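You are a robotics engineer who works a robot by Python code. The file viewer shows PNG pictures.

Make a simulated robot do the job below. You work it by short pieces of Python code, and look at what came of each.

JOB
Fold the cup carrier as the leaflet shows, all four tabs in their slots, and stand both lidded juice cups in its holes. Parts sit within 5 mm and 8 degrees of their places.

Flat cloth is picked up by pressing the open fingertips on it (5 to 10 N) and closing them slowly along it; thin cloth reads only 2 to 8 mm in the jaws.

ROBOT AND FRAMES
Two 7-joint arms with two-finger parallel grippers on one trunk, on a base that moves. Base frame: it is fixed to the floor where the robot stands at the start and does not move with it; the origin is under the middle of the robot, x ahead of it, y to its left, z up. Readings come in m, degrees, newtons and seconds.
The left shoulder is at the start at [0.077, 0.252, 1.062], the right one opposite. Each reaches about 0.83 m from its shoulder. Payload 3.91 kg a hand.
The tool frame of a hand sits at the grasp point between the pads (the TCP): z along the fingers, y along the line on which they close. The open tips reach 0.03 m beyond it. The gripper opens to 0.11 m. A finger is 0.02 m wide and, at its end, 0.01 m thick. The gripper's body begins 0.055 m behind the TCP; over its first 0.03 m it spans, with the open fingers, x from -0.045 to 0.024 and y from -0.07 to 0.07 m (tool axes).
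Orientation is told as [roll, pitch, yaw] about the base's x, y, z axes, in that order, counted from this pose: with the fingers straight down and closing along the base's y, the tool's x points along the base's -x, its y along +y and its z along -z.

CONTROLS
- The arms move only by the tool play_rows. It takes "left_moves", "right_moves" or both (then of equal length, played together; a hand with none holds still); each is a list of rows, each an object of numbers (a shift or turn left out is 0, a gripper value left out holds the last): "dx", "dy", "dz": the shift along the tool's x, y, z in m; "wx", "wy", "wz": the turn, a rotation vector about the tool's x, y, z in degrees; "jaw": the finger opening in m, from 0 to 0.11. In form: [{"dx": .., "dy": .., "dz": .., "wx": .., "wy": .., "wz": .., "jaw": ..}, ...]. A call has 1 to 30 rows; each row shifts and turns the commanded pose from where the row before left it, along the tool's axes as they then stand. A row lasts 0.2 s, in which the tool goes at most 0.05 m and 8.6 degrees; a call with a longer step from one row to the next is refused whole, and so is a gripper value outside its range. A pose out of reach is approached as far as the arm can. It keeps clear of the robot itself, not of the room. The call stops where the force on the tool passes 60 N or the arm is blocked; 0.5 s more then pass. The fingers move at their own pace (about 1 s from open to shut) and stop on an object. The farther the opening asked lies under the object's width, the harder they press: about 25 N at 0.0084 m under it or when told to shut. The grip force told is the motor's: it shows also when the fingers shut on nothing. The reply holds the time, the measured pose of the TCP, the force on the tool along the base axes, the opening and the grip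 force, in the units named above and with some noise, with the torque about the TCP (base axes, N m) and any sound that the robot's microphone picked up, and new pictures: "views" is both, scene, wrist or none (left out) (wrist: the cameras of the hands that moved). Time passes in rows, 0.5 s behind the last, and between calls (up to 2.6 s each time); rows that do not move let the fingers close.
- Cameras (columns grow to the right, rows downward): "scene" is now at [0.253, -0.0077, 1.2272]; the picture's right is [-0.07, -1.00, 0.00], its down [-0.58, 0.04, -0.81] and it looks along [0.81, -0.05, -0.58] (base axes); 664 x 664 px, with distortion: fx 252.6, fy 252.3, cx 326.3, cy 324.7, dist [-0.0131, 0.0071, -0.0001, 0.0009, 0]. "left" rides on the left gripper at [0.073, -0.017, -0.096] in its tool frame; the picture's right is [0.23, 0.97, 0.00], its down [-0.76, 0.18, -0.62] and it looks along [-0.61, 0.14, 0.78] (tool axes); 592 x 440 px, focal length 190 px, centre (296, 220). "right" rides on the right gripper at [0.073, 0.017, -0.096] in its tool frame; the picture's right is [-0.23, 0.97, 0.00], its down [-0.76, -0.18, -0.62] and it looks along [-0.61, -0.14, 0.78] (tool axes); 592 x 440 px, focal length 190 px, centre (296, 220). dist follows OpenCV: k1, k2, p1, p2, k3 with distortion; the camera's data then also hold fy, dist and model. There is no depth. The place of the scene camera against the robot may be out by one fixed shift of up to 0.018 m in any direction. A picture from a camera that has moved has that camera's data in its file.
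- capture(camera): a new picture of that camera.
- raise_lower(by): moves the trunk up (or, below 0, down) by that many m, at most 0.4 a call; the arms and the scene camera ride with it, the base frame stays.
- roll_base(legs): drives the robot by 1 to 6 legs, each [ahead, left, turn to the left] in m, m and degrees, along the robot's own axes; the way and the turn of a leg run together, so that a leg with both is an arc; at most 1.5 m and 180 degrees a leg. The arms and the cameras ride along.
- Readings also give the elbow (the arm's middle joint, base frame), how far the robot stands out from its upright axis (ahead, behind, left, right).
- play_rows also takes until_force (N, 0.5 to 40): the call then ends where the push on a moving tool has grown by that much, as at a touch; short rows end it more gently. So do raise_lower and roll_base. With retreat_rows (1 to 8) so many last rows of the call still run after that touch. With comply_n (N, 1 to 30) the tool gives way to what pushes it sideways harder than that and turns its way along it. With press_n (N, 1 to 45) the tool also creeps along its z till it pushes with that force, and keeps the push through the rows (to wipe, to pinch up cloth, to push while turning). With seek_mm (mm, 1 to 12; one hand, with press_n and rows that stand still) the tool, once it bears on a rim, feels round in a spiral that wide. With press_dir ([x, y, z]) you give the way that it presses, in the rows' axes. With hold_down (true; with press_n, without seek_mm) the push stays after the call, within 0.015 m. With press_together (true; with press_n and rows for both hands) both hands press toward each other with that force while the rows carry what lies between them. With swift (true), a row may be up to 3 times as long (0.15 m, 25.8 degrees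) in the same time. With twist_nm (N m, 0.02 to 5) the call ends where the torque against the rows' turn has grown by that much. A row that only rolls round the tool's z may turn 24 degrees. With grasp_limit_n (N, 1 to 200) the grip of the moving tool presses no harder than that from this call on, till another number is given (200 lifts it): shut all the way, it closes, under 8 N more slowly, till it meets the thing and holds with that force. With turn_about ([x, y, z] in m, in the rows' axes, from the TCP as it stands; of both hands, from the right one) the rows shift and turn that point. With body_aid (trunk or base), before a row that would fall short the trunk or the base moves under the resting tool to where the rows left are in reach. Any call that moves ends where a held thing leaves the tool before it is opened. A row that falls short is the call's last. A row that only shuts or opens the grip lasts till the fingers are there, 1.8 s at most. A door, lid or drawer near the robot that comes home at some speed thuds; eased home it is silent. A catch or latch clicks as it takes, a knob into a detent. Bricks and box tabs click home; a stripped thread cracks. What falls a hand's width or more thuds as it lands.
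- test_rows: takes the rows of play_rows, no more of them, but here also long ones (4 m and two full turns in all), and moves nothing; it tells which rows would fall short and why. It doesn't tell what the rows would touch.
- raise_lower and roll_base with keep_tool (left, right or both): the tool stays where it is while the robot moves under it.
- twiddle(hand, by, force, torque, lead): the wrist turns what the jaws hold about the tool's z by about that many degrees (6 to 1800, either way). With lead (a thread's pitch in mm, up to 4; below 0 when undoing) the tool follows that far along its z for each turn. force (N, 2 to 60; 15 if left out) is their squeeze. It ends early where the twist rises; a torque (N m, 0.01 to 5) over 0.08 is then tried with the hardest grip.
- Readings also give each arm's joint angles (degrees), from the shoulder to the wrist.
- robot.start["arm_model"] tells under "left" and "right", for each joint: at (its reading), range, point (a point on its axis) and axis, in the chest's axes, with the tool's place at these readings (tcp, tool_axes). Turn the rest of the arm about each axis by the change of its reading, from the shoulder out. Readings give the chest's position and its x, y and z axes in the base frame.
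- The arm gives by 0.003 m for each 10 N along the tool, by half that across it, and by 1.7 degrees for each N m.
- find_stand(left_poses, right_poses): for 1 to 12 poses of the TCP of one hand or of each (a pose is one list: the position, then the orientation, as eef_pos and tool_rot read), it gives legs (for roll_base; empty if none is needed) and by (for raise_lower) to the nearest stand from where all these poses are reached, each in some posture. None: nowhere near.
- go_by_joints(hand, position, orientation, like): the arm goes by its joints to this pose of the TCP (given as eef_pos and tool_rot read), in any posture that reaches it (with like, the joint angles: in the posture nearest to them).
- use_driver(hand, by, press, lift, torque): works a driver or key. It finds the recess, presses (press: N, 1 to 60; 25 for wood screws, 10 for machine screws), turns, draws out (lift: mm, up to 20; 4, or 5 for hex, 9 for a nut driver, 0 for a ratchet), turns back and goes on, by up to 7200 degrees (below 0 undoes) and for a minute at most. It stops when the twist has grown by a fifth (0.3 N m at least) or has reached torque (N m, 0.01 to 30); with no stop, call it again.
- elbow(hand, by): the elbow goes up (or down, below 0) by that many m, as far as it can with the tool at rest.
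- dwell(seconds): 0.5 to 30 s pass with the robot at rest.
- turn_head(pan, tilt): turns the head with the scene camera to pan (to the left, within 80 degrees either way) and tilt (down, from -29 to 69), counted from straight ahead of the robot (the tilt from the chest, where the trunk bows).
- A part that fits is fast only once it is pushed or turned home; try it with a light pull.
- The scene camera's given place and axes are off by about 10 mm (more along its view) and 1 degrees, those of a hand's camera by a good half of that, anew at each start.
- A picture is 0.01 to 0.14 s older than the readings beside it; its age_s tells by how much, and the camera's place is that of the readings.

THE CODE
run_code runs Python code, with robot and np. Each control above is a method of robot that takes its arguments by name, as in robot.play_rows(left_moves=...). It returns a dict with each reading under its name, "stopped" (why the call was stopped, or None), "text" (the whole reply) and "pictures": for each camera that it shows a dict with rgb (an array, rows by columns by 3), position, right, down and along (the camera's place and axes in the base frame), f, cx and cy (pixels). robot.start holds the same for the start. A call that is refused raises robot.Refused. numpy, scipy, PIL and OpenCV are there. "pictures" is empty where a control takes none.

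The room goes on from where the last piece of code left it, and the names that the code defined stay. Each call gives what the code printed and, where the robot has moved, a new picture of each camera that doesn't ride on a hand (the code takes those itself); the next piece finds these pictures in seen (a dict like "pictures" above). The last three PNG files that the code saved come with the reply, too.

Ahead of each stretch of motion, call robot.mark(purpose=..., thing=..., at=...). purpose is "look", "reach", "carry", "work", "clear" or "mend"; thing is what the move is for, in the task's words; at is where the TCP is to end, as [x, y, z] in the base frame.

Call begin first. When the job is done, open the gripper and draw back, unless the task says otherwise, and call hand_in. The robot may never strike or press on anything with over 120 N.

Request:
begin()

```text
The code runs in /workdir/runs/start0.
time: 0.0
left_eef_pos: [0.5341, 0.2543, 1.1001]
left_tool_rot: [0.0, 0.0, -0.1]
left_force: [-0.5, -0.3, -1.0]
left_torque: [0.02, 0.0, 0.01]
left_gripper_width: 0.1099
left_grip_force: 0.1
left_joint angles: [140.4, 40.5, -77.2, 85.6, -76.9, 115.2, -130.3]
left_elbow: [0.3354, 0.4443, 1.1525]
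right_eef_pos: [0.3292, -0.1589, 1.0353]
right_tool_rot: [0.0, 0.0, 0.1]
right_force: [0.4, 0.0, -0.4]
right_torque: [-0.02, -0.01, -0.03]
right_gripper_width: 0.1101
right_grip_force: 0.1
right_joint angles: [123.1, 36.7, -54.7, 132.2, -63.7, 115.2, -78.2]
right_elbow: [0.3571, -0.4296, 1.0868]
trunk travel left (down, up): [-0.325, 0.189]
robot x, y, heading: [-0.0018, 0.0045, -0.1]
stands out: [0.586, 0.311, 0.52, 0.508]
chest position: [0.0605, -0.0002, 1.0723]
chest axes: [[0.8457, 0.0, -0.5337], [0.0, 1.0, 0.0], [0.5337, 0.0, 0.8457]]
head pan, tilt: [-3.8, 35.7]
at 0 s; pictures: scene
```

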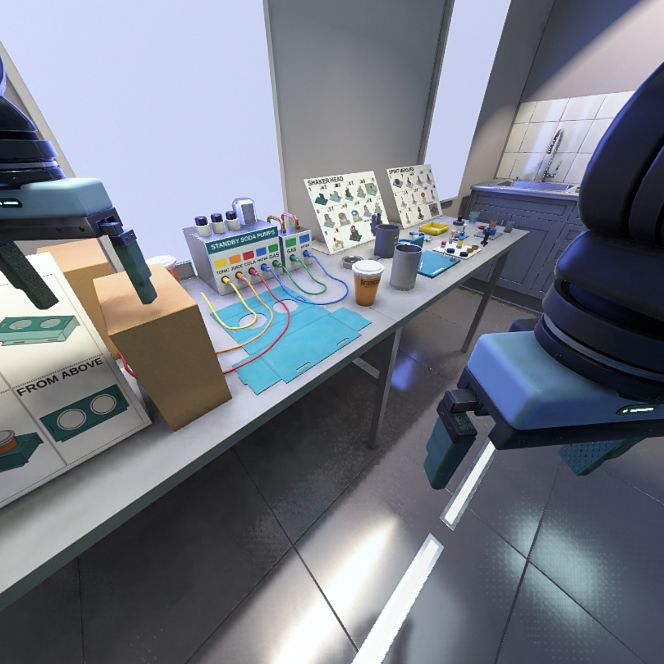

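```python
from PIL import Image
import cv2, json
print({k:v for k,v in robot.start.items() if k not in ('pictures','text')})
P={}
for c in ['scene','left','right']:
    r=robot.capture(camera=c)
    p=r['pictures'][c]; P[c]=p
    print(c,{k:v for k,v in p.items() if k!='rgb'})
    im=Image.fromarray(p['rgb']); im=im.resize((im.width*2,im.height*2),Image.LANCZOS); im.save(f'{c}0.png')
```

```text
{'stopped': None, 'time': 0.0, 'left_eef_pos': [0.5341, 0.2543, 1.1001], 'left_tool_rot': [0.0, 0.0, -0.1], 'left_force': [-0.5, -0.3, -1.0], 'left_torque': [0.02, 0.0, 0.01], 'left_gripper_width': 0.1099, 'left_grip_force': 0.1, 'left_joint angles': [140.4, 40.5, -77.2, 85.6, -76.9, 115.2, -130.3], 'left_elbow': [0.3354, 0.4443, 1.1525], 'right_eef_pos': [0.3292, -0.1589, 1.0353], 'right_tool_rot': [0.0, 0.0, 0.1], 'right_force': [0.4, 0.0, -0.4], 'right_torque': [-0.02, -0.01, -0.03], 'right_gripper_width': 0.1101, 'right_grip_force': 0.1, 'right_joint angles': [123.1, 36.7, -54.7, 132.2, -63.7, 115.2, -78.2], 'right_elbow': [0.3571, -0.4296, 1.0868], 'trunk travel left (down, up)': [-0.325, 0.189], 'robot x, y, heading': [-0.0018, 0.0045, -0.1], 'stands out': [0.586, 0.311, 0.52, 0.508], 'chest position': [0.0605, -0.0002, 1.0723], 'chest axes': [[0.8457, 0.0, -0.5337], [0.0, 1.0, 0.0], [0.5337, 0.0, 0.8457]], 'head pan, tilt': [-3.8, 35.7], 'arm_model': {'left': {'at': [140.41, 40.45, -77.16, 85.61, -76.91, 115.16, -130.28], 'range': [[-66.0, 170.0], [-23.0, 147.0], [-147.0, 147.0], [2.0, 144.0], [-164.0, 164.0], [-115.0, 115.0], [-172.0, 172.0]], 'point': [[0.02, 0.182, 0.0], [0.02, 0.252, 0.0], [0.0684, 0.3168, 0.0585], [0.1884, 0.4457, 0.214], [0.2287, 0.3989, 0.2962], [0.2848, 0.2548, 0.4366], [0.3141, 0.2548, 0.3901]], 'axis': [[0.0, -1.0, 0.0], [-0.7706, 0.0, 0.6373],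 [-0.485, -0.6488, -0.5864], [0.8432, -0.1692, -0.5102], [-0.2683, 0.69, -0.6722], [0.6447, 0.6471, 0.407], [-0.5338, 0.0, 0.8456]], 'slides': [False, False, False, False, False, False, False], 'tcp': [0.3862, 0.2548, 0.276], 'tool_axes': [[-0.8456, -0.0008, -0.5338], [-0.0007, 1.0, -0.0005], [0.5338, 0.0, -0.8456]]}, 'right': {'at': [123.08, 36.68, -54.72, 132.24, -63.68, 115.16, -78.24], 'range': [[-66.0, 170.0], [-23.0, 147.0], [-147.0, 147.0], [2.0, 144.0], [-164.0, 164.0], [-115.0, 115.0], [-172.0, 172.0]], 'point': [[0.02, -0.182, 0.0], [0.02, -0.252, 0.0], [0.0871, -0.3116, 0.0437], [0.2464, -0.4311, 0.1682], [0.2256, -0.3441, 0.2187], [0.1457, -0.159, 0.2732], [0.175, -0.159, 0.2267]], 'axis': [[0.0, -1.0, 0.0], [0.5459, 0.0, -0.8379], [0.672, -0.5973, 0.4378], [-0.7347, -0.4632, 0.4957], [-0.3827, 0.8862, 0.261], [-0.8279, -0.2035, -0.5227], [0.5339, -0.0002, -0.8455]], 'slides': [False, False, False, False, False, False, False], 'tcp': [0.2471, -0.159, 0.1126], 'tool_axes': [[-0.8455, 0.0002, -0.5339], [0.0003, 1.0, 0.0], [0.5339, -0.0002, -0.8455]]}}}
scene {'position': array([ 0.253 , -0.0077,  1.2272]), 'right': array([-0.0671, -0.9977,  0.    ]), 'down': array([-0.5828,  0.0392, -0.8117]), 'along': array([ 0.8098, -0.0544, -0.5841]), 'f': 252.6, 'cx': 326.3, 'cy': 324.7, 'fy': 252.3, 'dist': array([-0.0131,  0.0071, -0.0001,  0.0009,  0.    ]), 'model': 'radial', 'age_s': 0.017}
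left {'position': array([0.4595, 0.2361, 1.1947]), 'right': array([-2.275e-01,  9.738e-01, -5.000e-04]), 'down': array([0.7613, 0.1781, 0.6235]), 'along': array([ 0.6072,  0.1415, -0.7818]), 'f': 190.3, 'cx': 296.0, 'cy': 220.0, 'age_s': 0.033}
right {'position': array([ 0.257 , -0.1419,  1.1317]), 'right': array([ 0.2277,  0.9737, -0.0011]), 'down': array([ 0.761 , -0.1772,  0.6242]), 'along': array([ 0.6075, -0.143 , -0.7813]), 'f': 190.3, 'cx': 296.0, 'cy': 220.0, 'age_s': 0.022}
at 0 s; pictures: scene0.png, left0.png, right0.png
```

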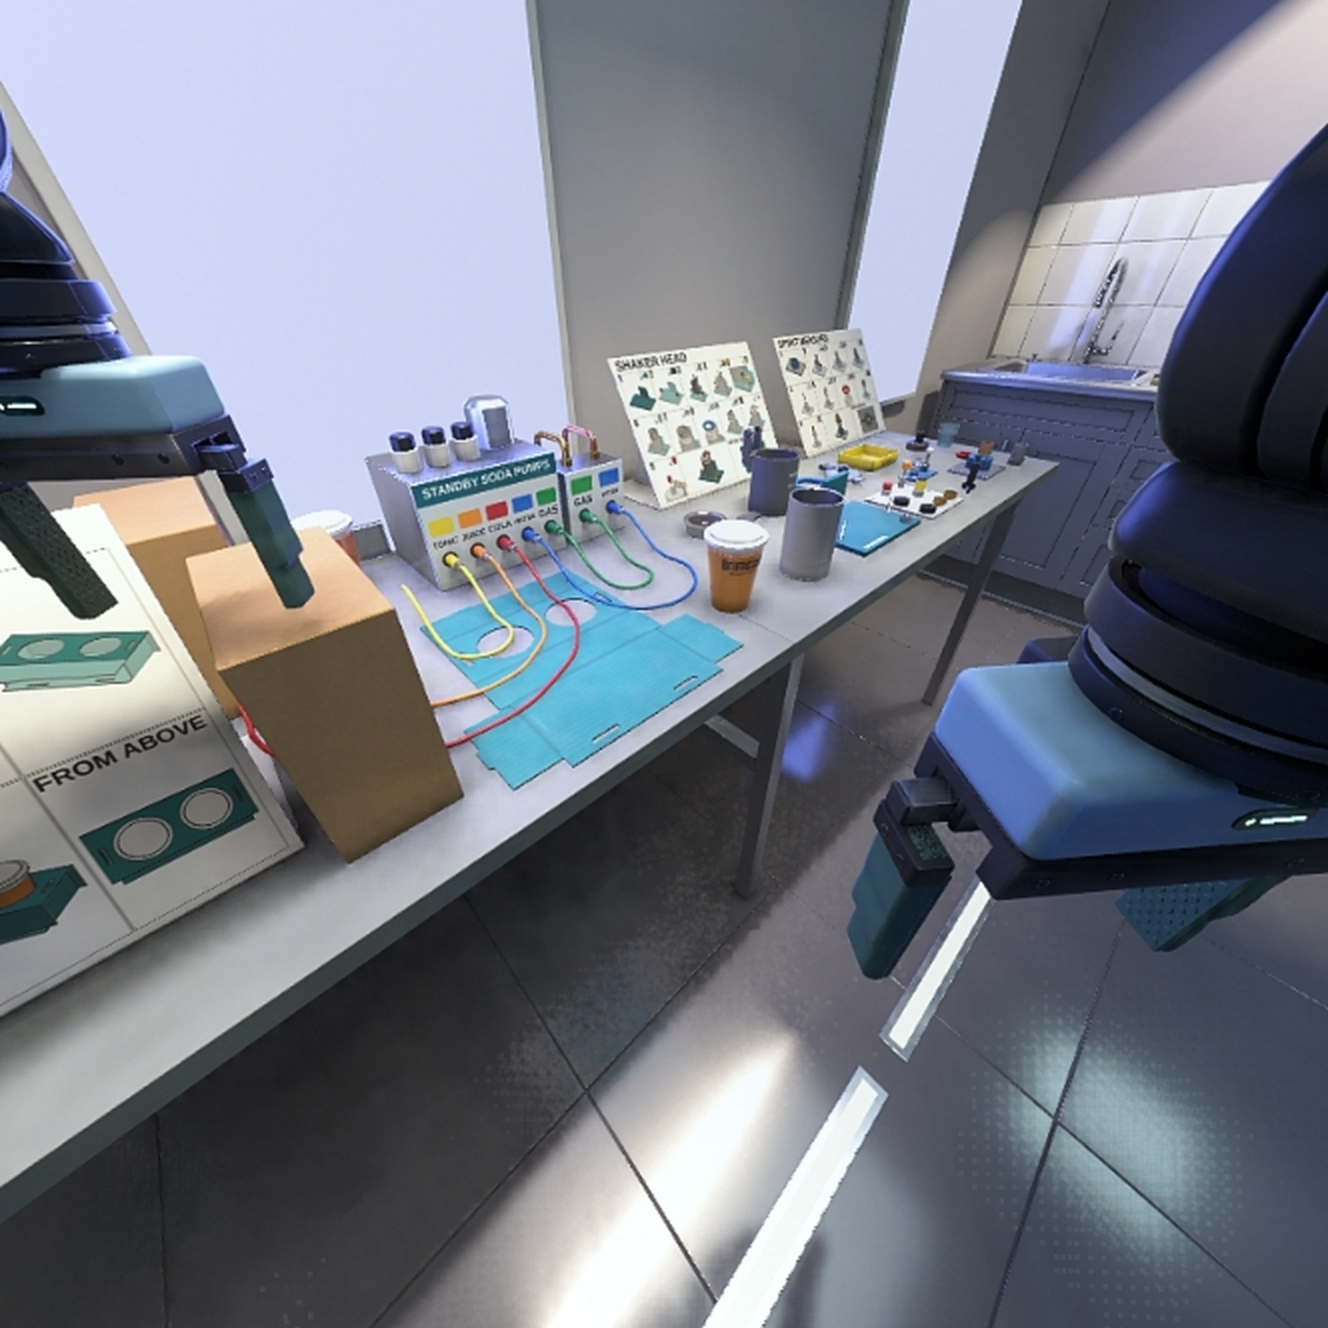

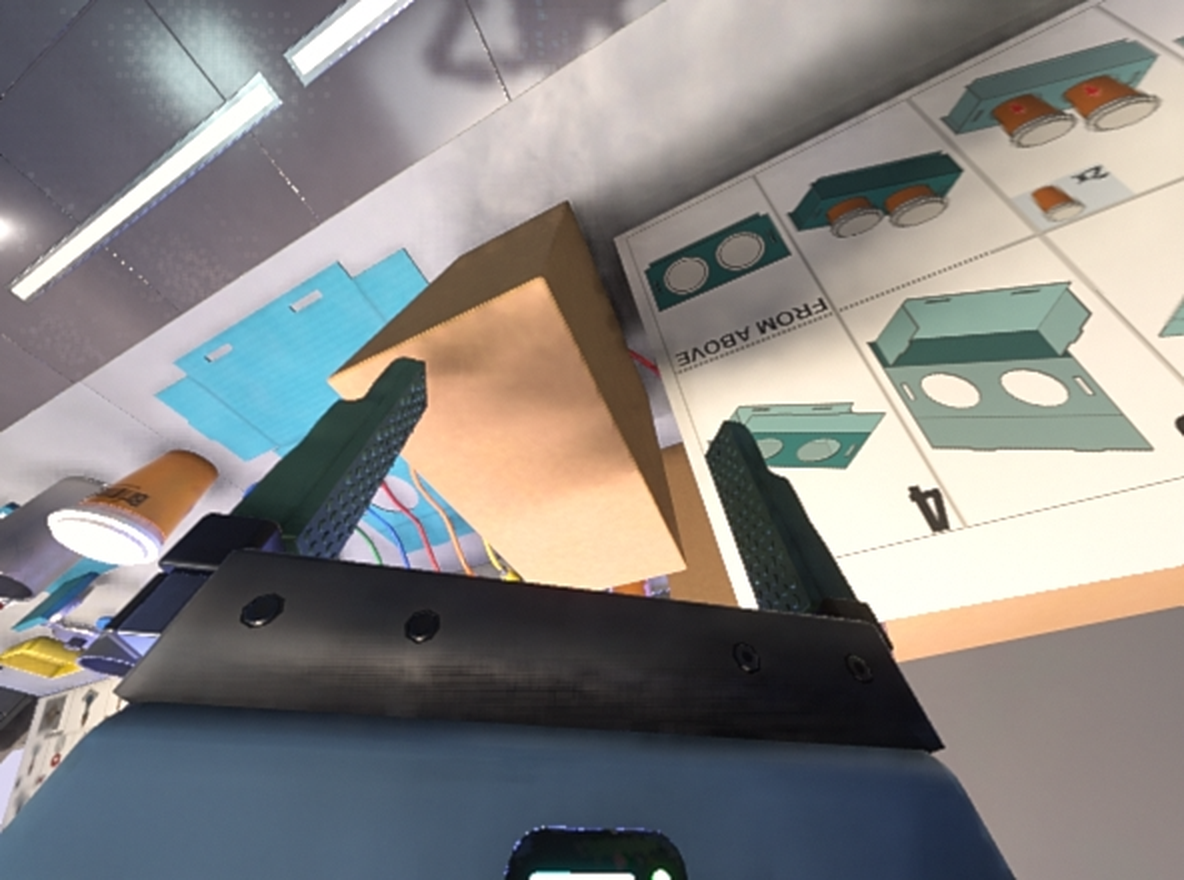

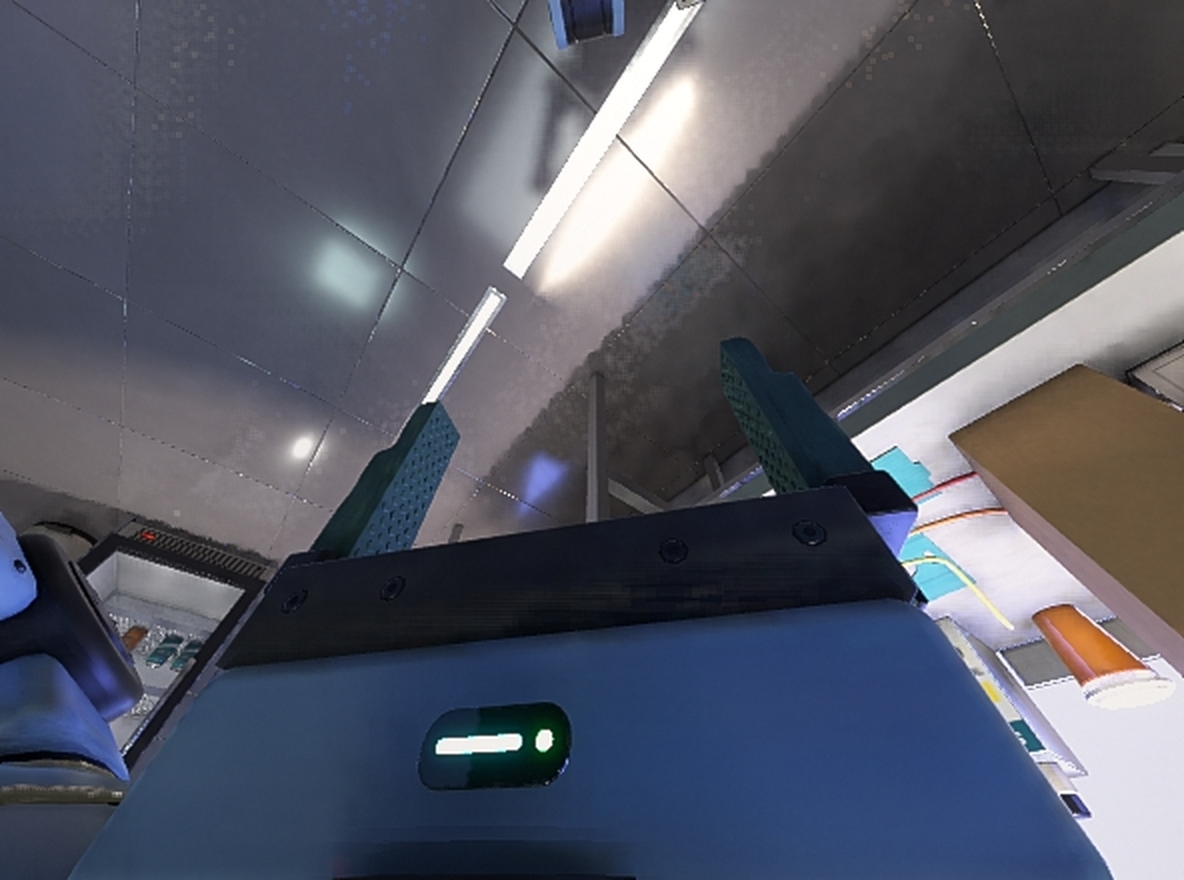

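```python
def crop(p,box,name,s=4,rot=0):
    im=Image.fromarray(p['rgb']).crop(box); im=im.resize((int(im.width*s),int(im.height*s)),Image.LANCZOS)
    if rot: im=im.rotate(rot,expand=True)
    im.save(name)
crop(P['scene'],(170,230,430,420),'a.png',5)
robot.mark(purpose='look',thing='leaflet',at=[0.5341,0.2543,1.1001])
r=robot.turn_head(pan=52,tilt=35)
print(r['text'])
P['s1']=r['pictures']['scene']
crop(P['s1'],(0,0,664,664),'b.png',2)
```

```text
time: 1.6
left_eef_pos: [0.5341, 0.2543, 1.1001]
left_tool_rot: [0.0, 0.0, -0.1]
left_force: [0.1, 0.3, -0.7]
left_torque: [-0.03, 0.01, -0.04]
left_gripper_width: 0.1099
left_grip_force: 0.0
left_joint angles: [140.4, 40.5, -77.2, 85.6, -76.9, 115.2, -130.3]
left_elbow: [0.3354, 0.4443, 1.1525]
right_eef_pos: [0.3292, -0.1589, 1.0353]
right_tool_rot: [0.0, 0.0, 0.1]
right_force: [0.0, 0.0, 1.2]
right_torque: [0.0, 0.01, 0.01]
right_gripper_width: 0.1101
right_grip_force: 0.0
right_joint angles: [123.1, 36.7, -54.7, 132.2, -63.7, 115.2, -78.2]
right_elbow: [0.3571, -0.4296, 1.0868]
trunk travel left (down, up): [-0.325, 0.189]
robot x, y, heading: [-0.0018, 0.0045, -0.1]
stands out: [0.586, 0.311, 0.52, 0.508]
chest position: [0.0605, -0.0002, 1.0723]
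chest axes: [[0.8457, 0.0, -0.5336], [0.0, 1.0, 0.0], [0.5336, 0.0, 0.8457]]
head pan, tilt: [52.0, 34.9]
at 2 s; pictures: scene, a.png, b.png
```

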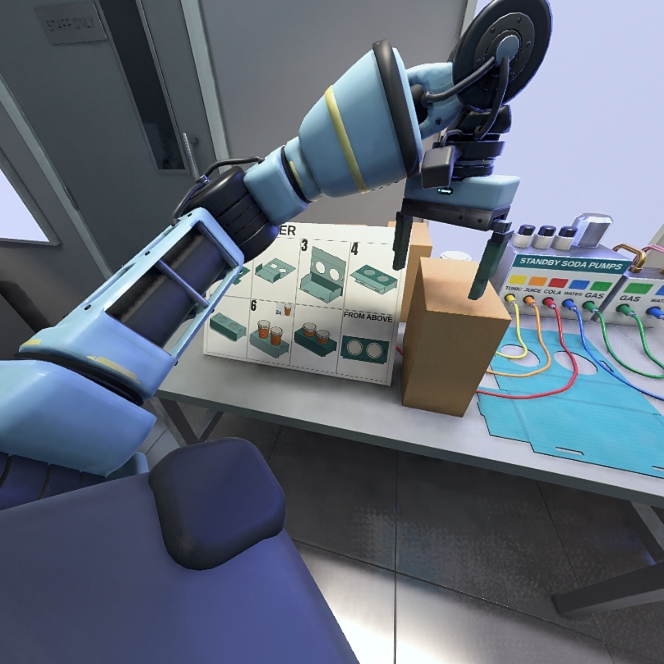

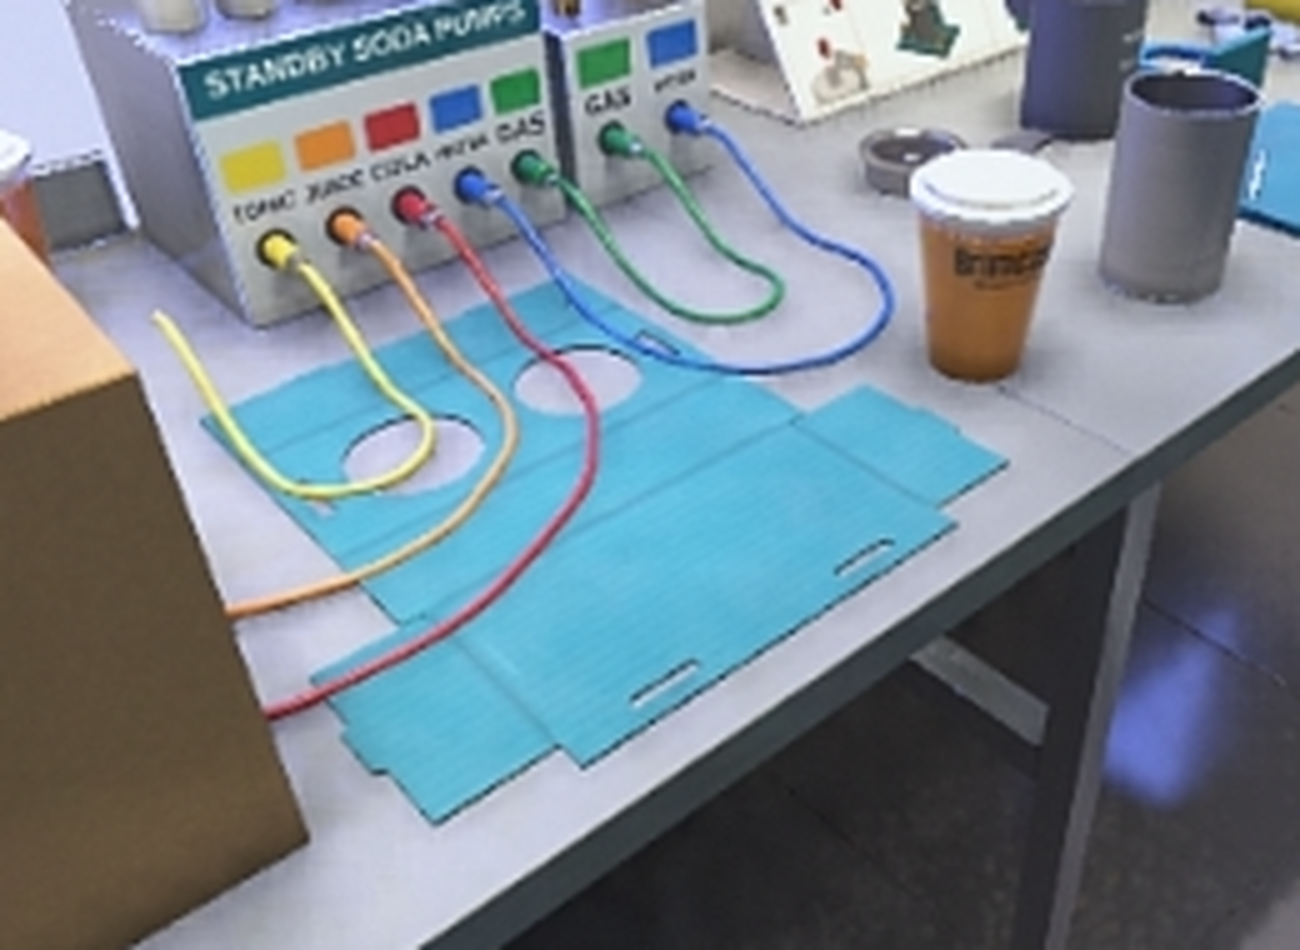

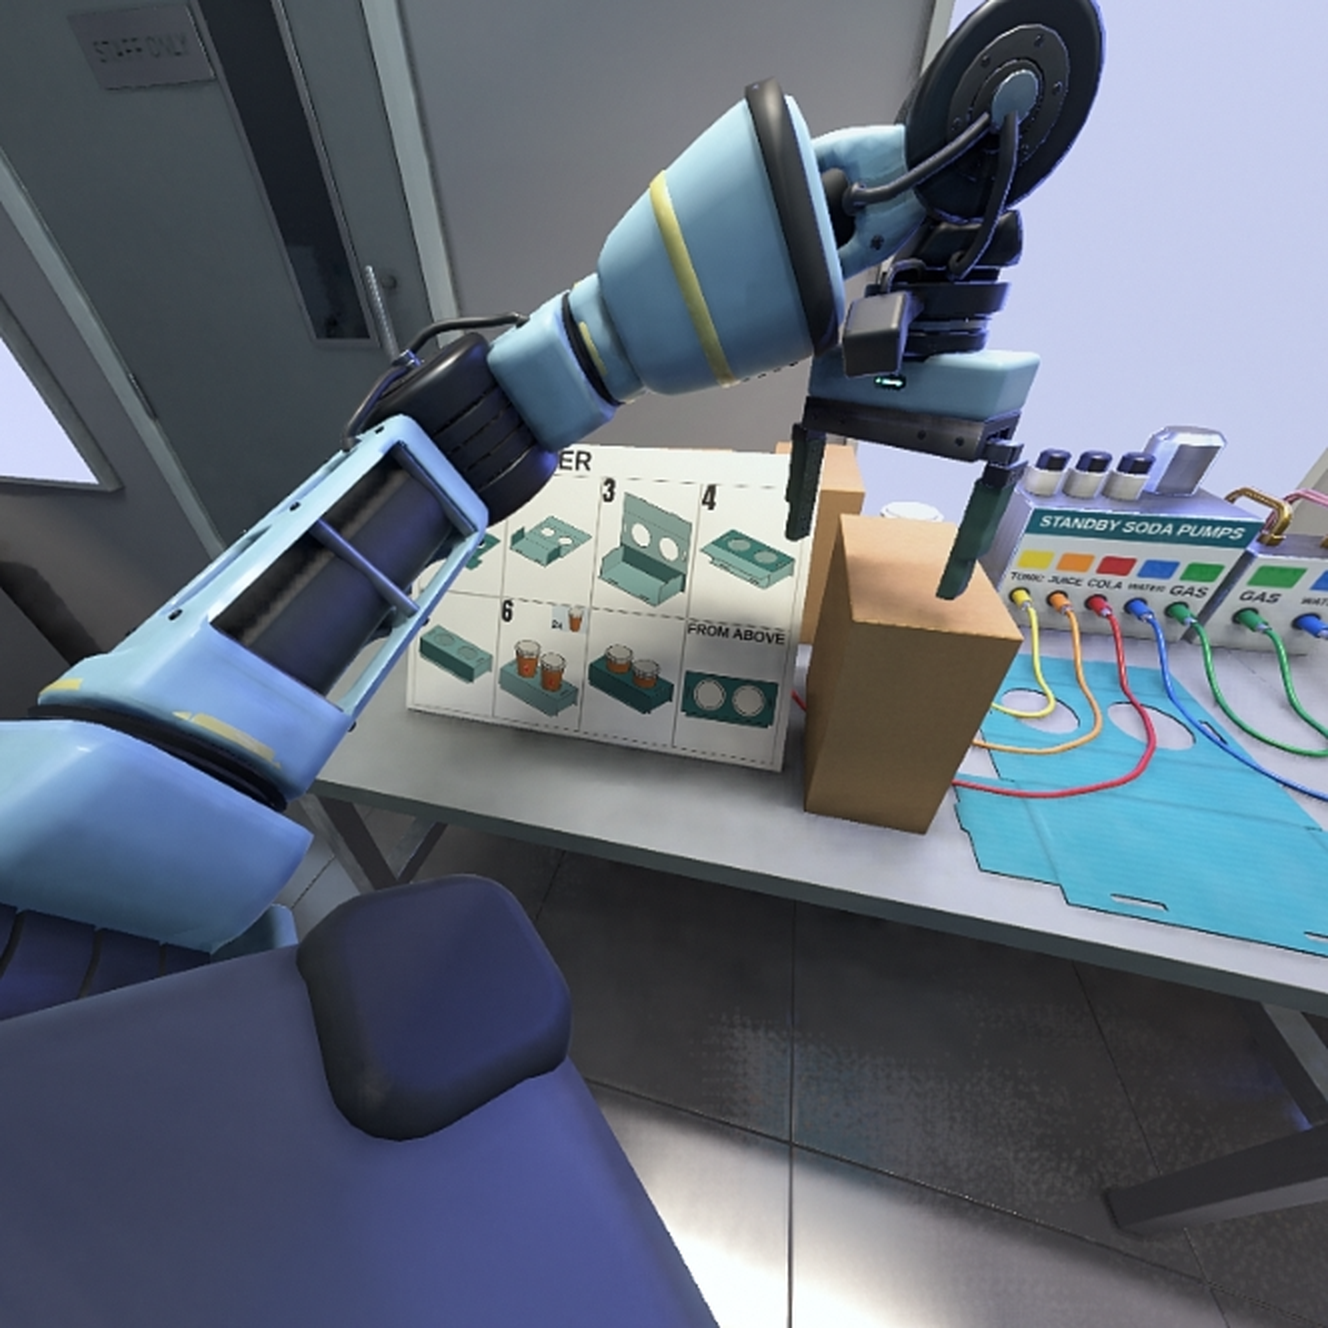

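```python
def avgcap(c,n=6):
    acc=None
    for i in range(n):
        p=robot.capture(camera=c)['pictures'][c]
        acc=p['rgb'].astype(float) if acc is None else acc+p['rgb']
    p=dict(p); p['rgb']=(acc/n).round().astype(np.uint8); return p
P['s1']=avgcap('scene',4)
P['left']=avgcap('left',4)
crop(P['s1'],(195,215,405,395),'a.png',7)
crop(P['left'],(300,0,592,300),'b.png',5,rot=180)
```

```text
at 2 s; pictures: a.png, b.png
```

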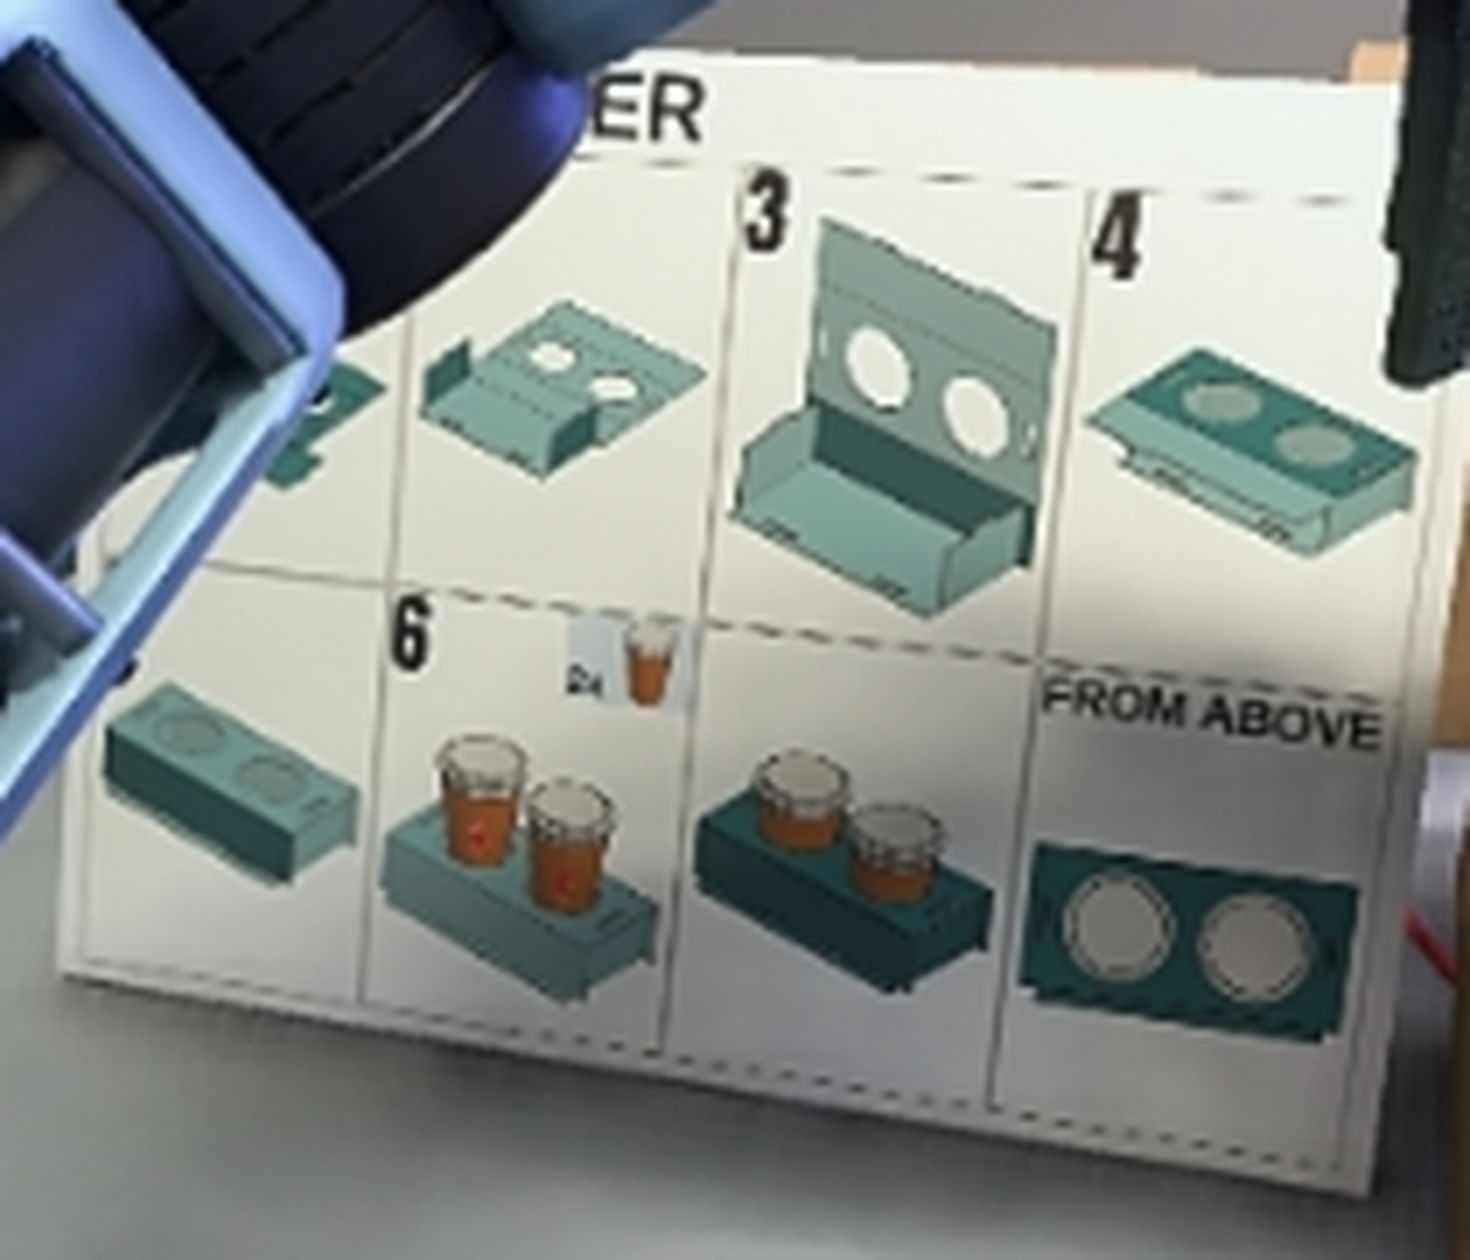

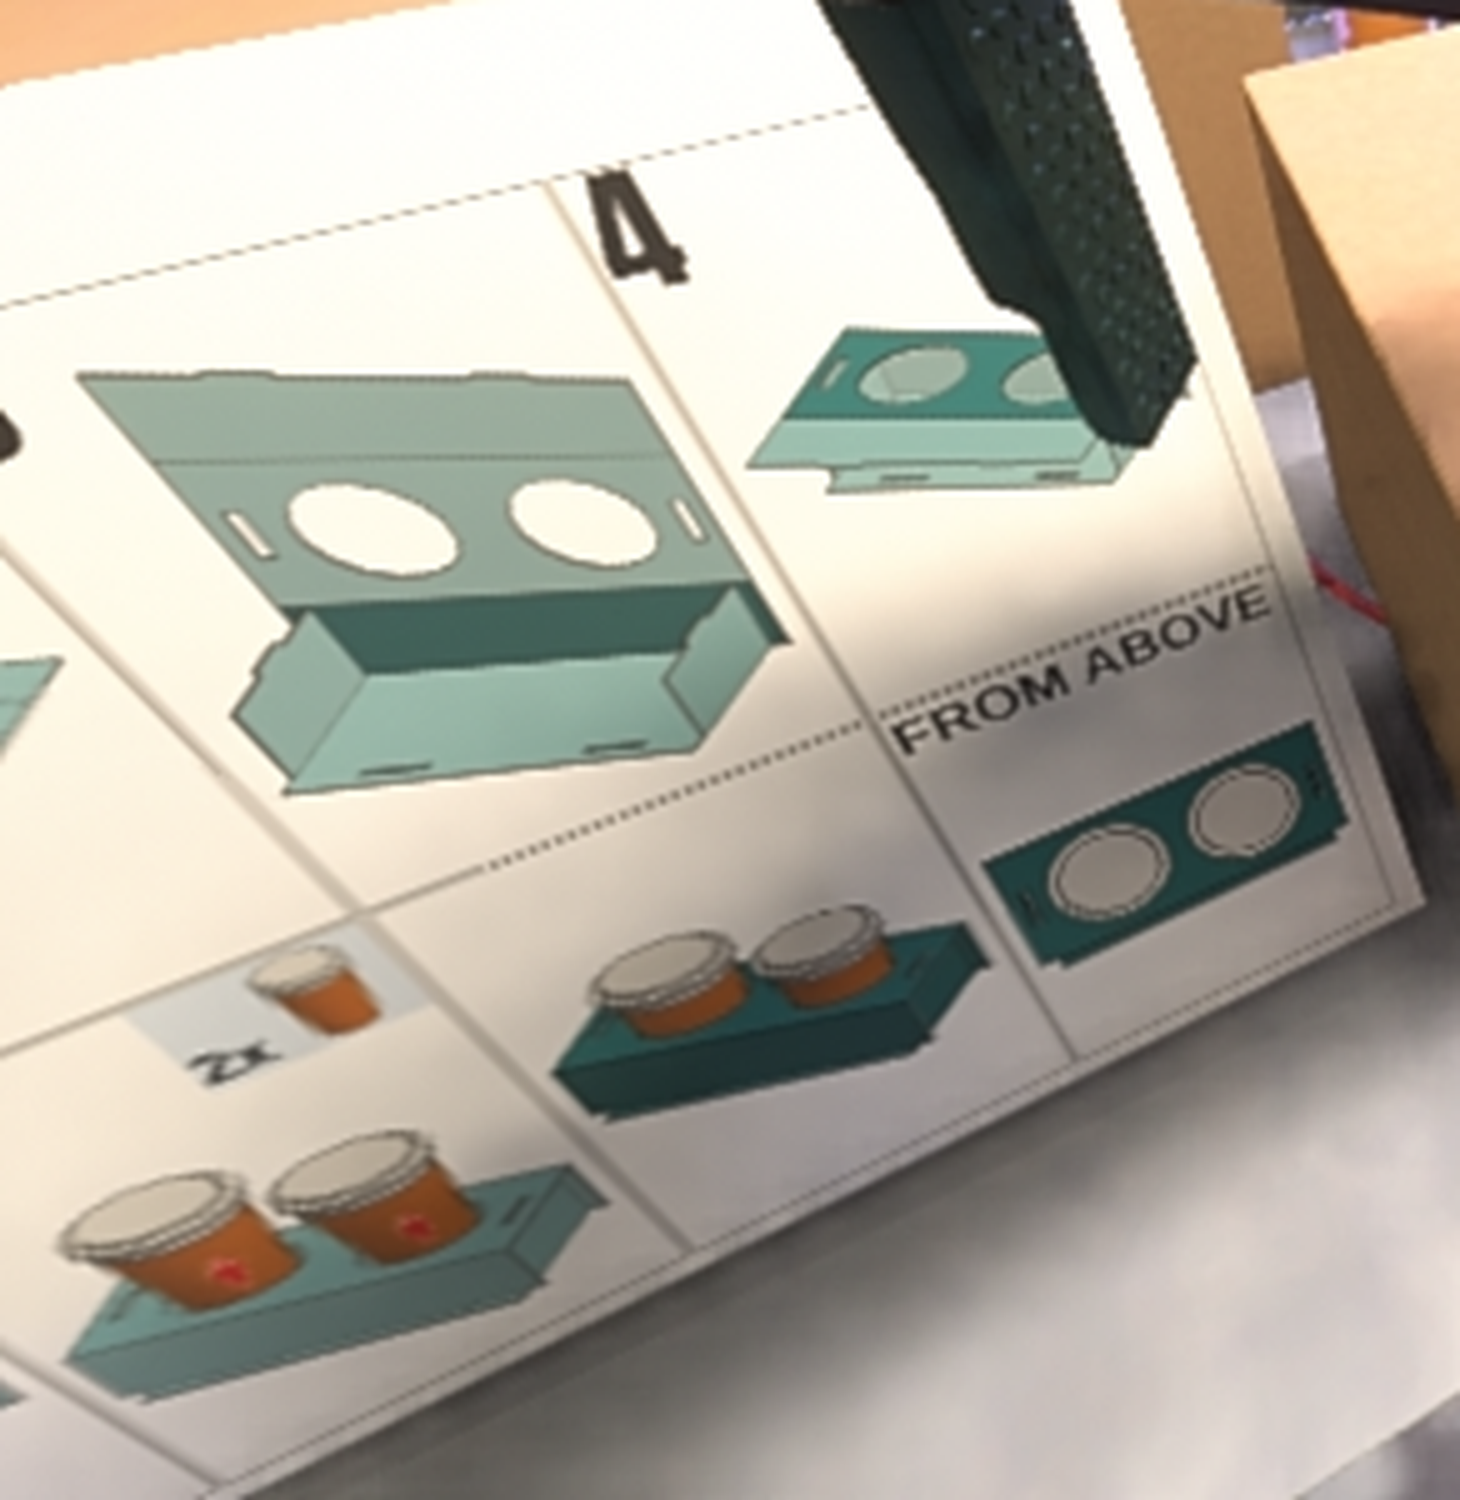

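```python
np.set_printoptions(precision=4,suppress=True,linewidth=160)
def ray(p,u,v):
    f=p['f']; fy=p.get('fy',f)
    if 'dist' in p and p['dist'] is not None:
        K=np.array([[f,0,p['cx']],[0,fy,p['cy']],[0,0,1.]])
        x,y=cv2.undistortPoints(np.array([[[u,v]]],float),K,np.array(p['dist'],float))[0,0]
    else: x,y=(u-p['cx'])/f,(v-p['cy'])/fy
    d=np.array(p['along'])+x*np.array(p['right'])+y*np.array(p['down'])
    return np.array(p['position'],float),d/np.linalg.norm(d)
def onz(p,u,v,z):
    o,d=ray(p,u,v); return o+d*(z-o[2])/d[2]
def proj(p,X):
    X=np.atleast_2d(X)-np.array(p['position'])
    c=np.stack([X@p['right'],X@p['down'],X@p['along']],1)
    f=p['f']; fy=p.get('fy',f)
    x=c[:,0]/c[:,2]; y=c[:,1]/c[:,2]
    if 'dist' in p and p['dist'] is not None:
        k1,k2,p1,p2,k3=p['dist']; r2=x*x+y*y; s=1+k1*r2+k2*r2*r2+k3*r2**3
        x,y=x*s+2*p1*x*y+p2*(r2+2*x*x), y*s+p1*(r2+2*y*y)+2*p2*x*y
    return np.stack([p['cx']+f*x,p['cy']+fy*y],1)
def tri(obs):
    A=np.zeros((3,3));b=np.zeros(3);R=[]
    for p,u,v in obs:
        o,d=ray(p,u,v); M=np.eye(3)-np.outer(d,d); A+=M; b+=M@o; R.append((o,M))
    X=np.linalg.solve(A,b)
    return X,[round(float(np.linalg.norm(M@(X-o))),4) for o,M in R]
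S0=P['scene'];L0=P['left'];S1=P['s1'];R0=P['right']
for n,a,b in [('lflap',(257,394.4),(403,248)),('bfl',(286.6,383.6),(340,262)),('bfr',(361.4,334.6),(175,363)),('rflap',(371.6,322.6),(156,395))]:
    print(n,tri([(S0,*a),(L0,b[0]/2,b[1]/2)]))
print('box bottom FL',tri([(S0,350/2,862/2),(L0,568/2,202/2),(S1,806/2,810/2)]))
print('box top FL',tri([(S0,218/2,668/2),(L0,545/2,278/2),(S1,852/2,622/2)]))
print('box top FR',tri([(S0,393/2,610/2),(L0,329/2,381/2),(S1,1022/2,640/2),(R0,948/2,436/2)]))
print('leaflet corner',tri([(S0,303/2,847/2),(L0,614/2,239/2),(S1,782/2,771/2)]))
```

```text
lflap (array([0.5652, 0.1001, 0.849 ]), [0.0004, 0.0004])
bfl (array([0.5889, 0.0469, 0.8479]), [0.0005, 0.0005])
bfr (array([ 0.722 , -0.1232,  0.8557]), [0.0, 0.0])
rflap (array([ 0.7671, -0.1573,  0.8571]), [0.0003, 0.0003])
box bottom FL (array([0.5026, 0.2297, 0.8432]), [0.0036, 0.003, 0.0065])
box top FL (array([0.501 , 0.2326, 1.047 ]), [0.0017, 0.0048, 0.0063])
box top FR (array([0.5541, 0.1313, 1.0035]), [0.0477, 0.0372, 0.0513, 0.1279])
leaflet corner (array([0.5182, 0.2722, 0.8466]), [0.0028, 0.0039, 0.0062])
at 2 s; pictures: none, as the robot has not moved
```

```python
ZT=0.85
from PIL import ImageDraw
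def topview(p,c,ang,size,z,res=0.0006,name=None,grid=0.05):
    # image up = direction ang (deg), centre c ; size=(w,h) m
    a=np.radians(ang); U=np.array([np.cos(a),np.sin(a)]); Rr=np.array([np.sin(a),-np.cos(a)])
    W,H=int(size[0]/res),int(size[1]/res)
    ii,jj=np.meshgrid(np.arange(W),np.arange(H))
    rr=(ii-W/2)*res; uu=(H/2-jj)*res
    X=np.stack([c[0]+rr*Rr[0]+uu*U[0],c[1]+rr*Rr[1]+uu*U[1],np.full(rr.shape,z)],-1).reshape(-1,3)
    uv=proj(p,X).reshape(H,W,2).astype(np.float32)
    dep=((X-np.array(p['position']))@np.array(p['along'])).reshape(H,W)
    im=cv2.remap(p['rgb'],uv[...,0],uv[...,1],cv2.INTER_CUBIC); im[dep<0.01]=0
    I=Image.fromarray(im)
    if grid:
        d=ImageDraw.Draw(I)
        for k in range(-30,31):
            x=W/2+k*grid/res; y=H/2-k*grid/res
            if 0<=x<W: d.line([(x,0),(x,10)],fill=(255,0,0)); d.text((x+2,10),f'{k*grid:.2f}',fill=(255,0,0))
            if 0<=y<H: d.line([(0,y),(10,y)],fill=(255,0,0)); d.text((12,y-5),f'{k*grid:.2f}',fill=(255,0,0))
            for m in range(-30,31):
                y2=H/2-m*grid/res
                if 0<=x<W and 0<=y2<H: d.ellipse([x-1,y2-1,x+1,y2+1],fill=(255,0,0))
    if name: I.save(name)
    return I
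e1=onz(S0,0,594,ZT); e2=onz(S0,528,231,ZT); e3=onz(S0,400,323,ZT)
print(e1,e2,e3)
a=onz(S0,286.6,383.6,ZT); b=onz(S0,361.4,334.6,ZT); print(a,b,np.degrees(np.arctan2(*(b-a)[[1,0]])),np.linalg.norm(b-a))
print(np.degrees(np.arctan2(*(e3-e1)[[1,0]])))
topview(S0,(0.78,0.08),38,(0.9,0.7),ZT,name='a.png')
topview(S1,(0.78,0.08),38,(0.9,0.7),ZT,name='b.png')
```

```text
[0.327  0.3226 0.85  ] [ 1.5578 -1.1719  0.85  ] [ 0.7707 -0.2331  0.85  ]
[0.5865 0.0468 0.85  ] [ 0.7292 -0.125   0.85  ] -50.27686997558272 0.22333819733865853
-51.398805191432345
at 2 s; pictures: a.png, b.png
```

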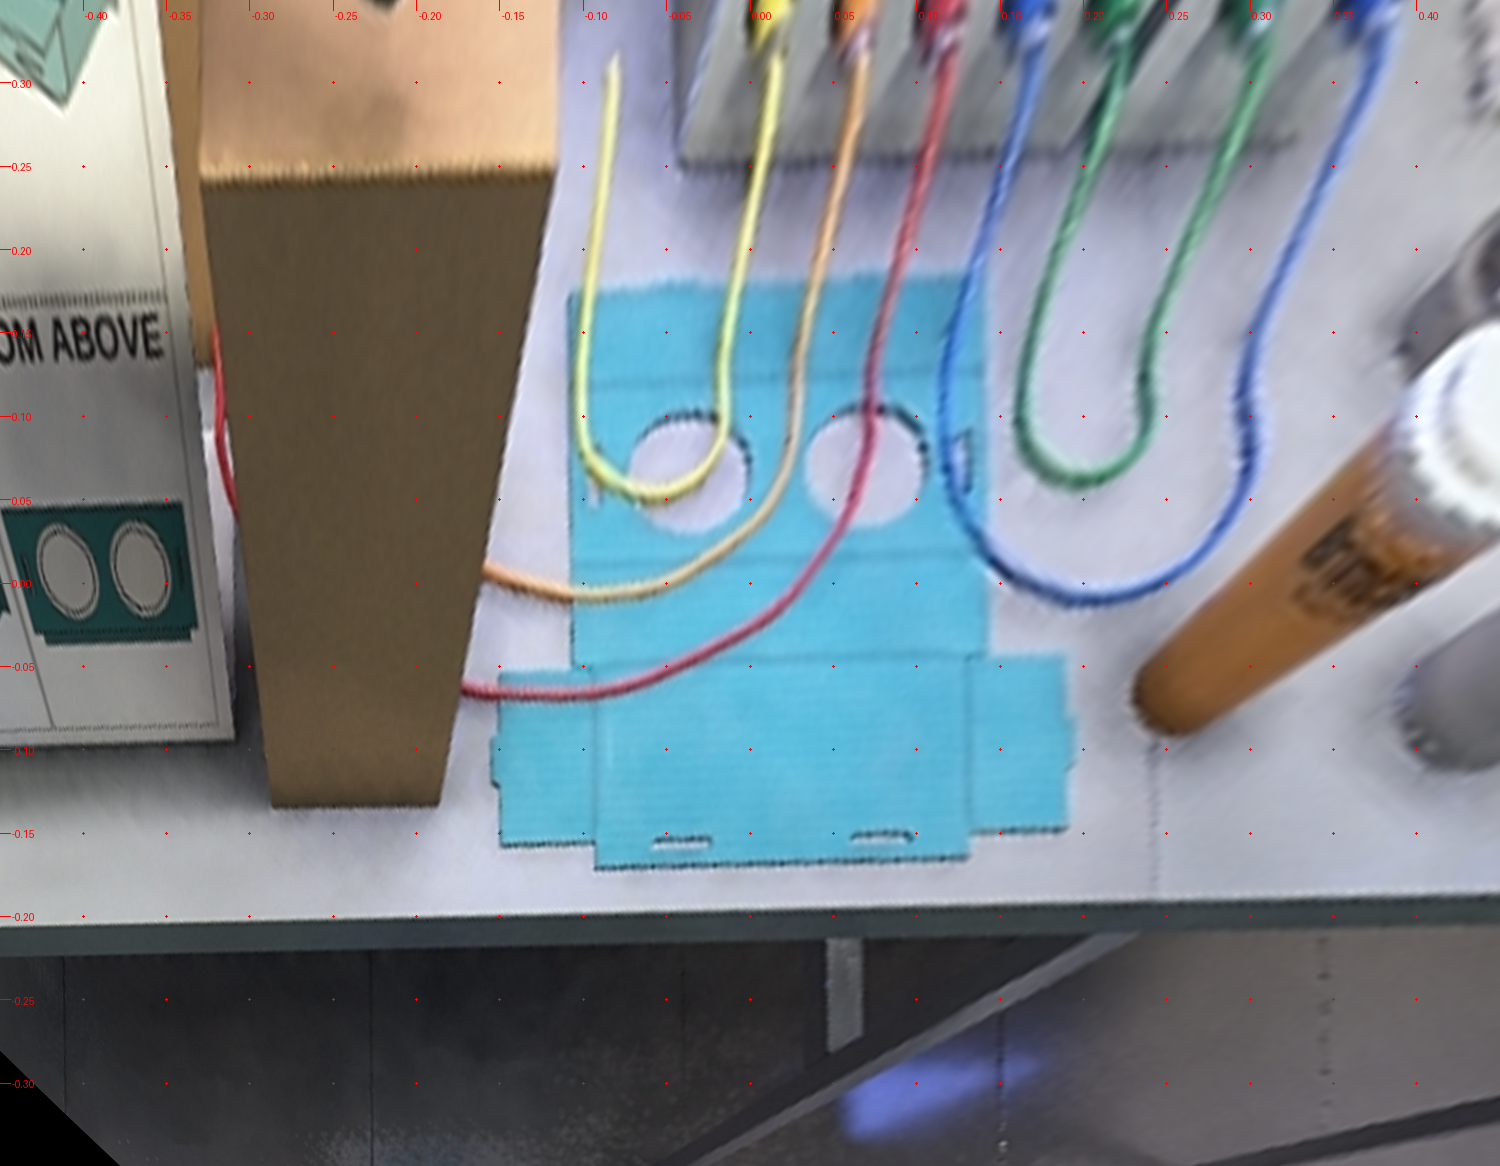

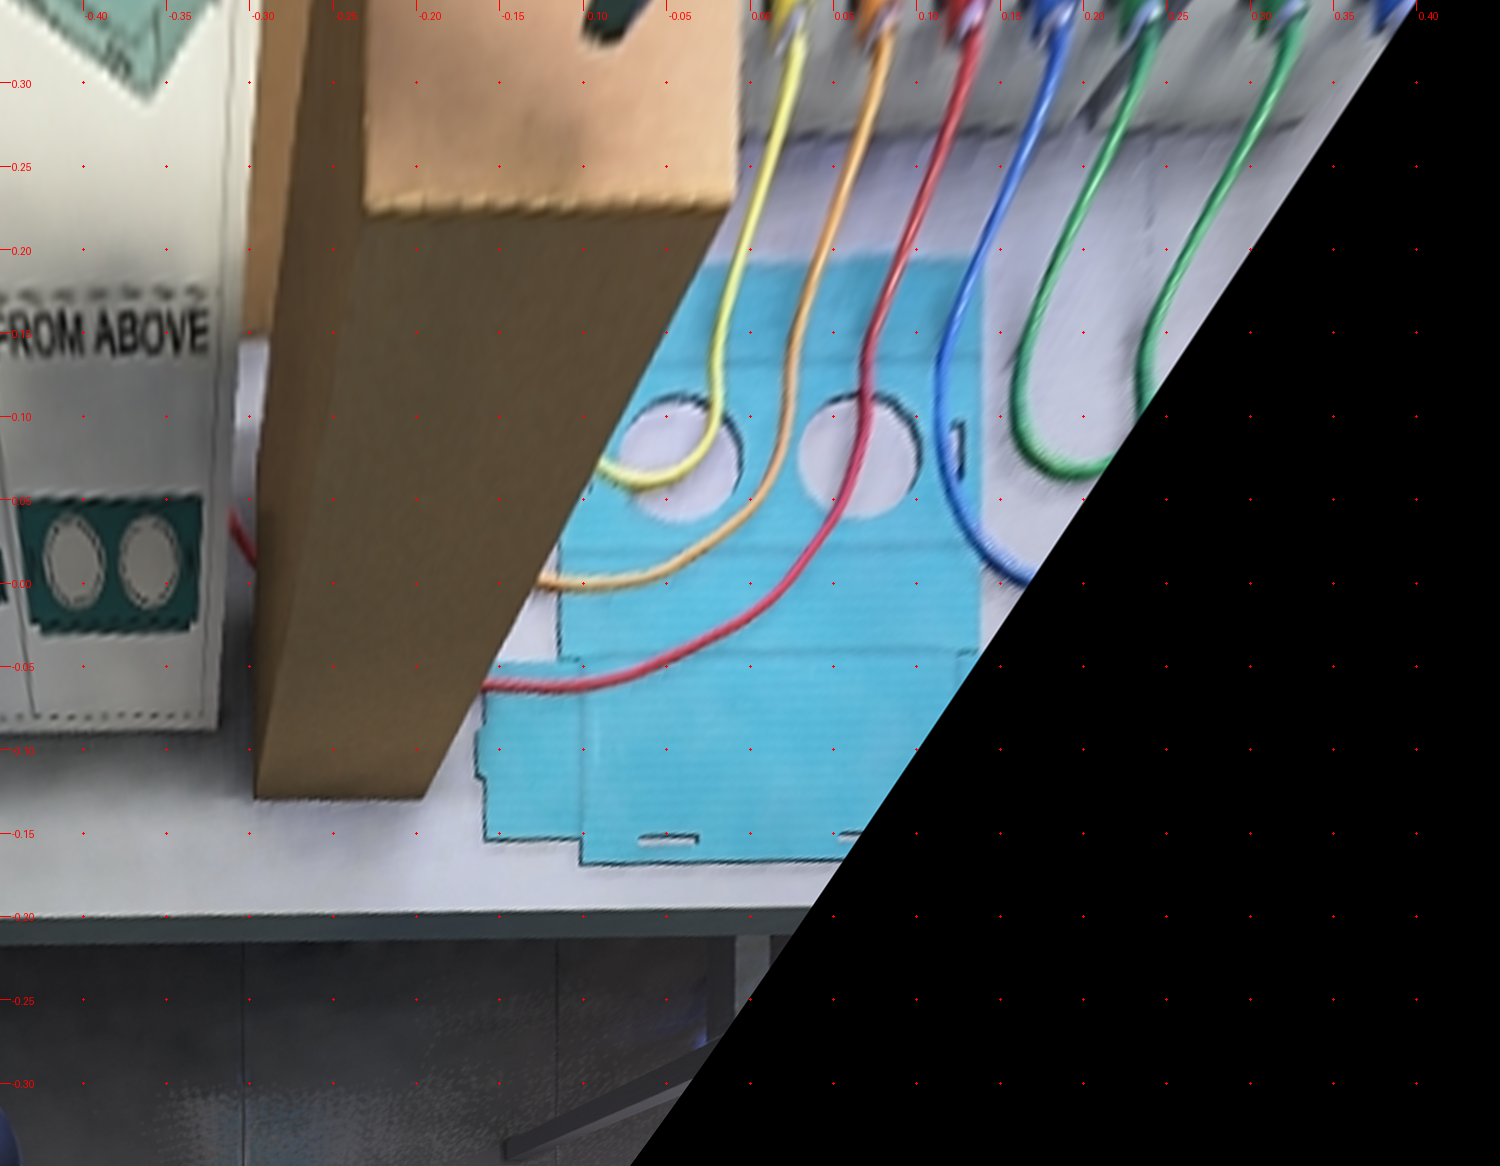

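```python
print({k:v for k,v in S1.items() if k!='rgb'})
A0=39.5
U=np.array([np.cos(np.radians(A0)),np.sin(np.radians(A0)),0]); Rr=np.array([U[1],-U[0],0]); O=np.array([0.658,-0.039,ZT])
def tb(X): X=np.array(X)-O; return np.array([X@Rr,X@U,X[2]])
print('robot',tb([0,0,0]))
print('cup1 lid',tb(tri([(S0,737/2,536/2),(L0,105/2,535/2)])[0]))
X,e=tri([(S0,322/2,522/2),(S1,910/2,512/2),(R0,1130/2,692/2)]);print('cup2 lid',tb(X),e)
print('leg foot',tb(onz(S0,745/2,895/2,0)),tb(onz(R0,597/2,375/2,0)))
print('leg foot2',tb(onz(S0,930/2,703/2,0)))
print('fridge',tb(onz(R0,275/2,565/2,0)),tb(onz(R0,130/2,520/2,0)))
print('box top',[tb(onz(S0,u/2,v/2,1.048)) for u,v in [(218,668),(393,610),(320,528),(186,557)]])
print('leaflet top',tb(tri([(S0,103/2,507/2),(S1,800/2,453/2)])[0]))
print('pump',[tb(onz(S0,u/2,v/2,ZT)) for u,v in [(441,591),(620,520)]])
print('pump top',tb(tri([(S0,410/2,487/2),(S1,1030/2,510/2)])[0]))
crop(S0,(120,170,330,320),'a.png',6)
crop(R0,(400,160,592,400),'b.png',5,rot=180)
```

```text
{'position': array([0.2097, 0.0908, 1.2288]), 'right': array([ 0.7876, -0.6161,  0.    ]), 'down': array([-0.3527, -0.4509, -0.8199]), 'along': array([ 0.5052,  0.6458, -0.5725]), 'f': 252.6, 'cx': 326.3, 'cy': 324.7, 'fy': 252.3, 'dist': array([-0.0131,  0.0071, -0.0001,  0.0009,  0.    ]), 'model': 'radial', 'age_s': 0.031}
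robot [-0.4486 -0.4829 -0.85  ]
cup1 lid [0.2245 0.0836 0.1121]
cup2 lid [-0.1444  0.6196  0.082 ] [0.0066, 0.0071, 0.0045]
leg foot [ 0.3373  0.0294 -0.85  ] [ 0.3122  0.0167 -0.85  ]
leg foot2 [ 1.3917  0.0138 -0.85  ]
fridge [ 2.196  -0.6277 -0.85  ] [ 2.2027 -1.2254 -0.85  ]
box top [array([-0.3076,  0.0486,  0.198 ]), array([-0.2084,  0.0441,  0.198 ]), array([-0.2022,  0.238 ,  0.198 ]), array([-0.3009,  0.247 ,  0.198 ])]
leaflet top [-0.3456  0.443   0.2067]
pump [array([-0.0523,  0.4219,  0.    ]), array([0.3336, 0.4539, 0.    ])]
pump top [-0.0334  0.4914  0.1423]
at 2 s; pictures: a.png, b.png
```

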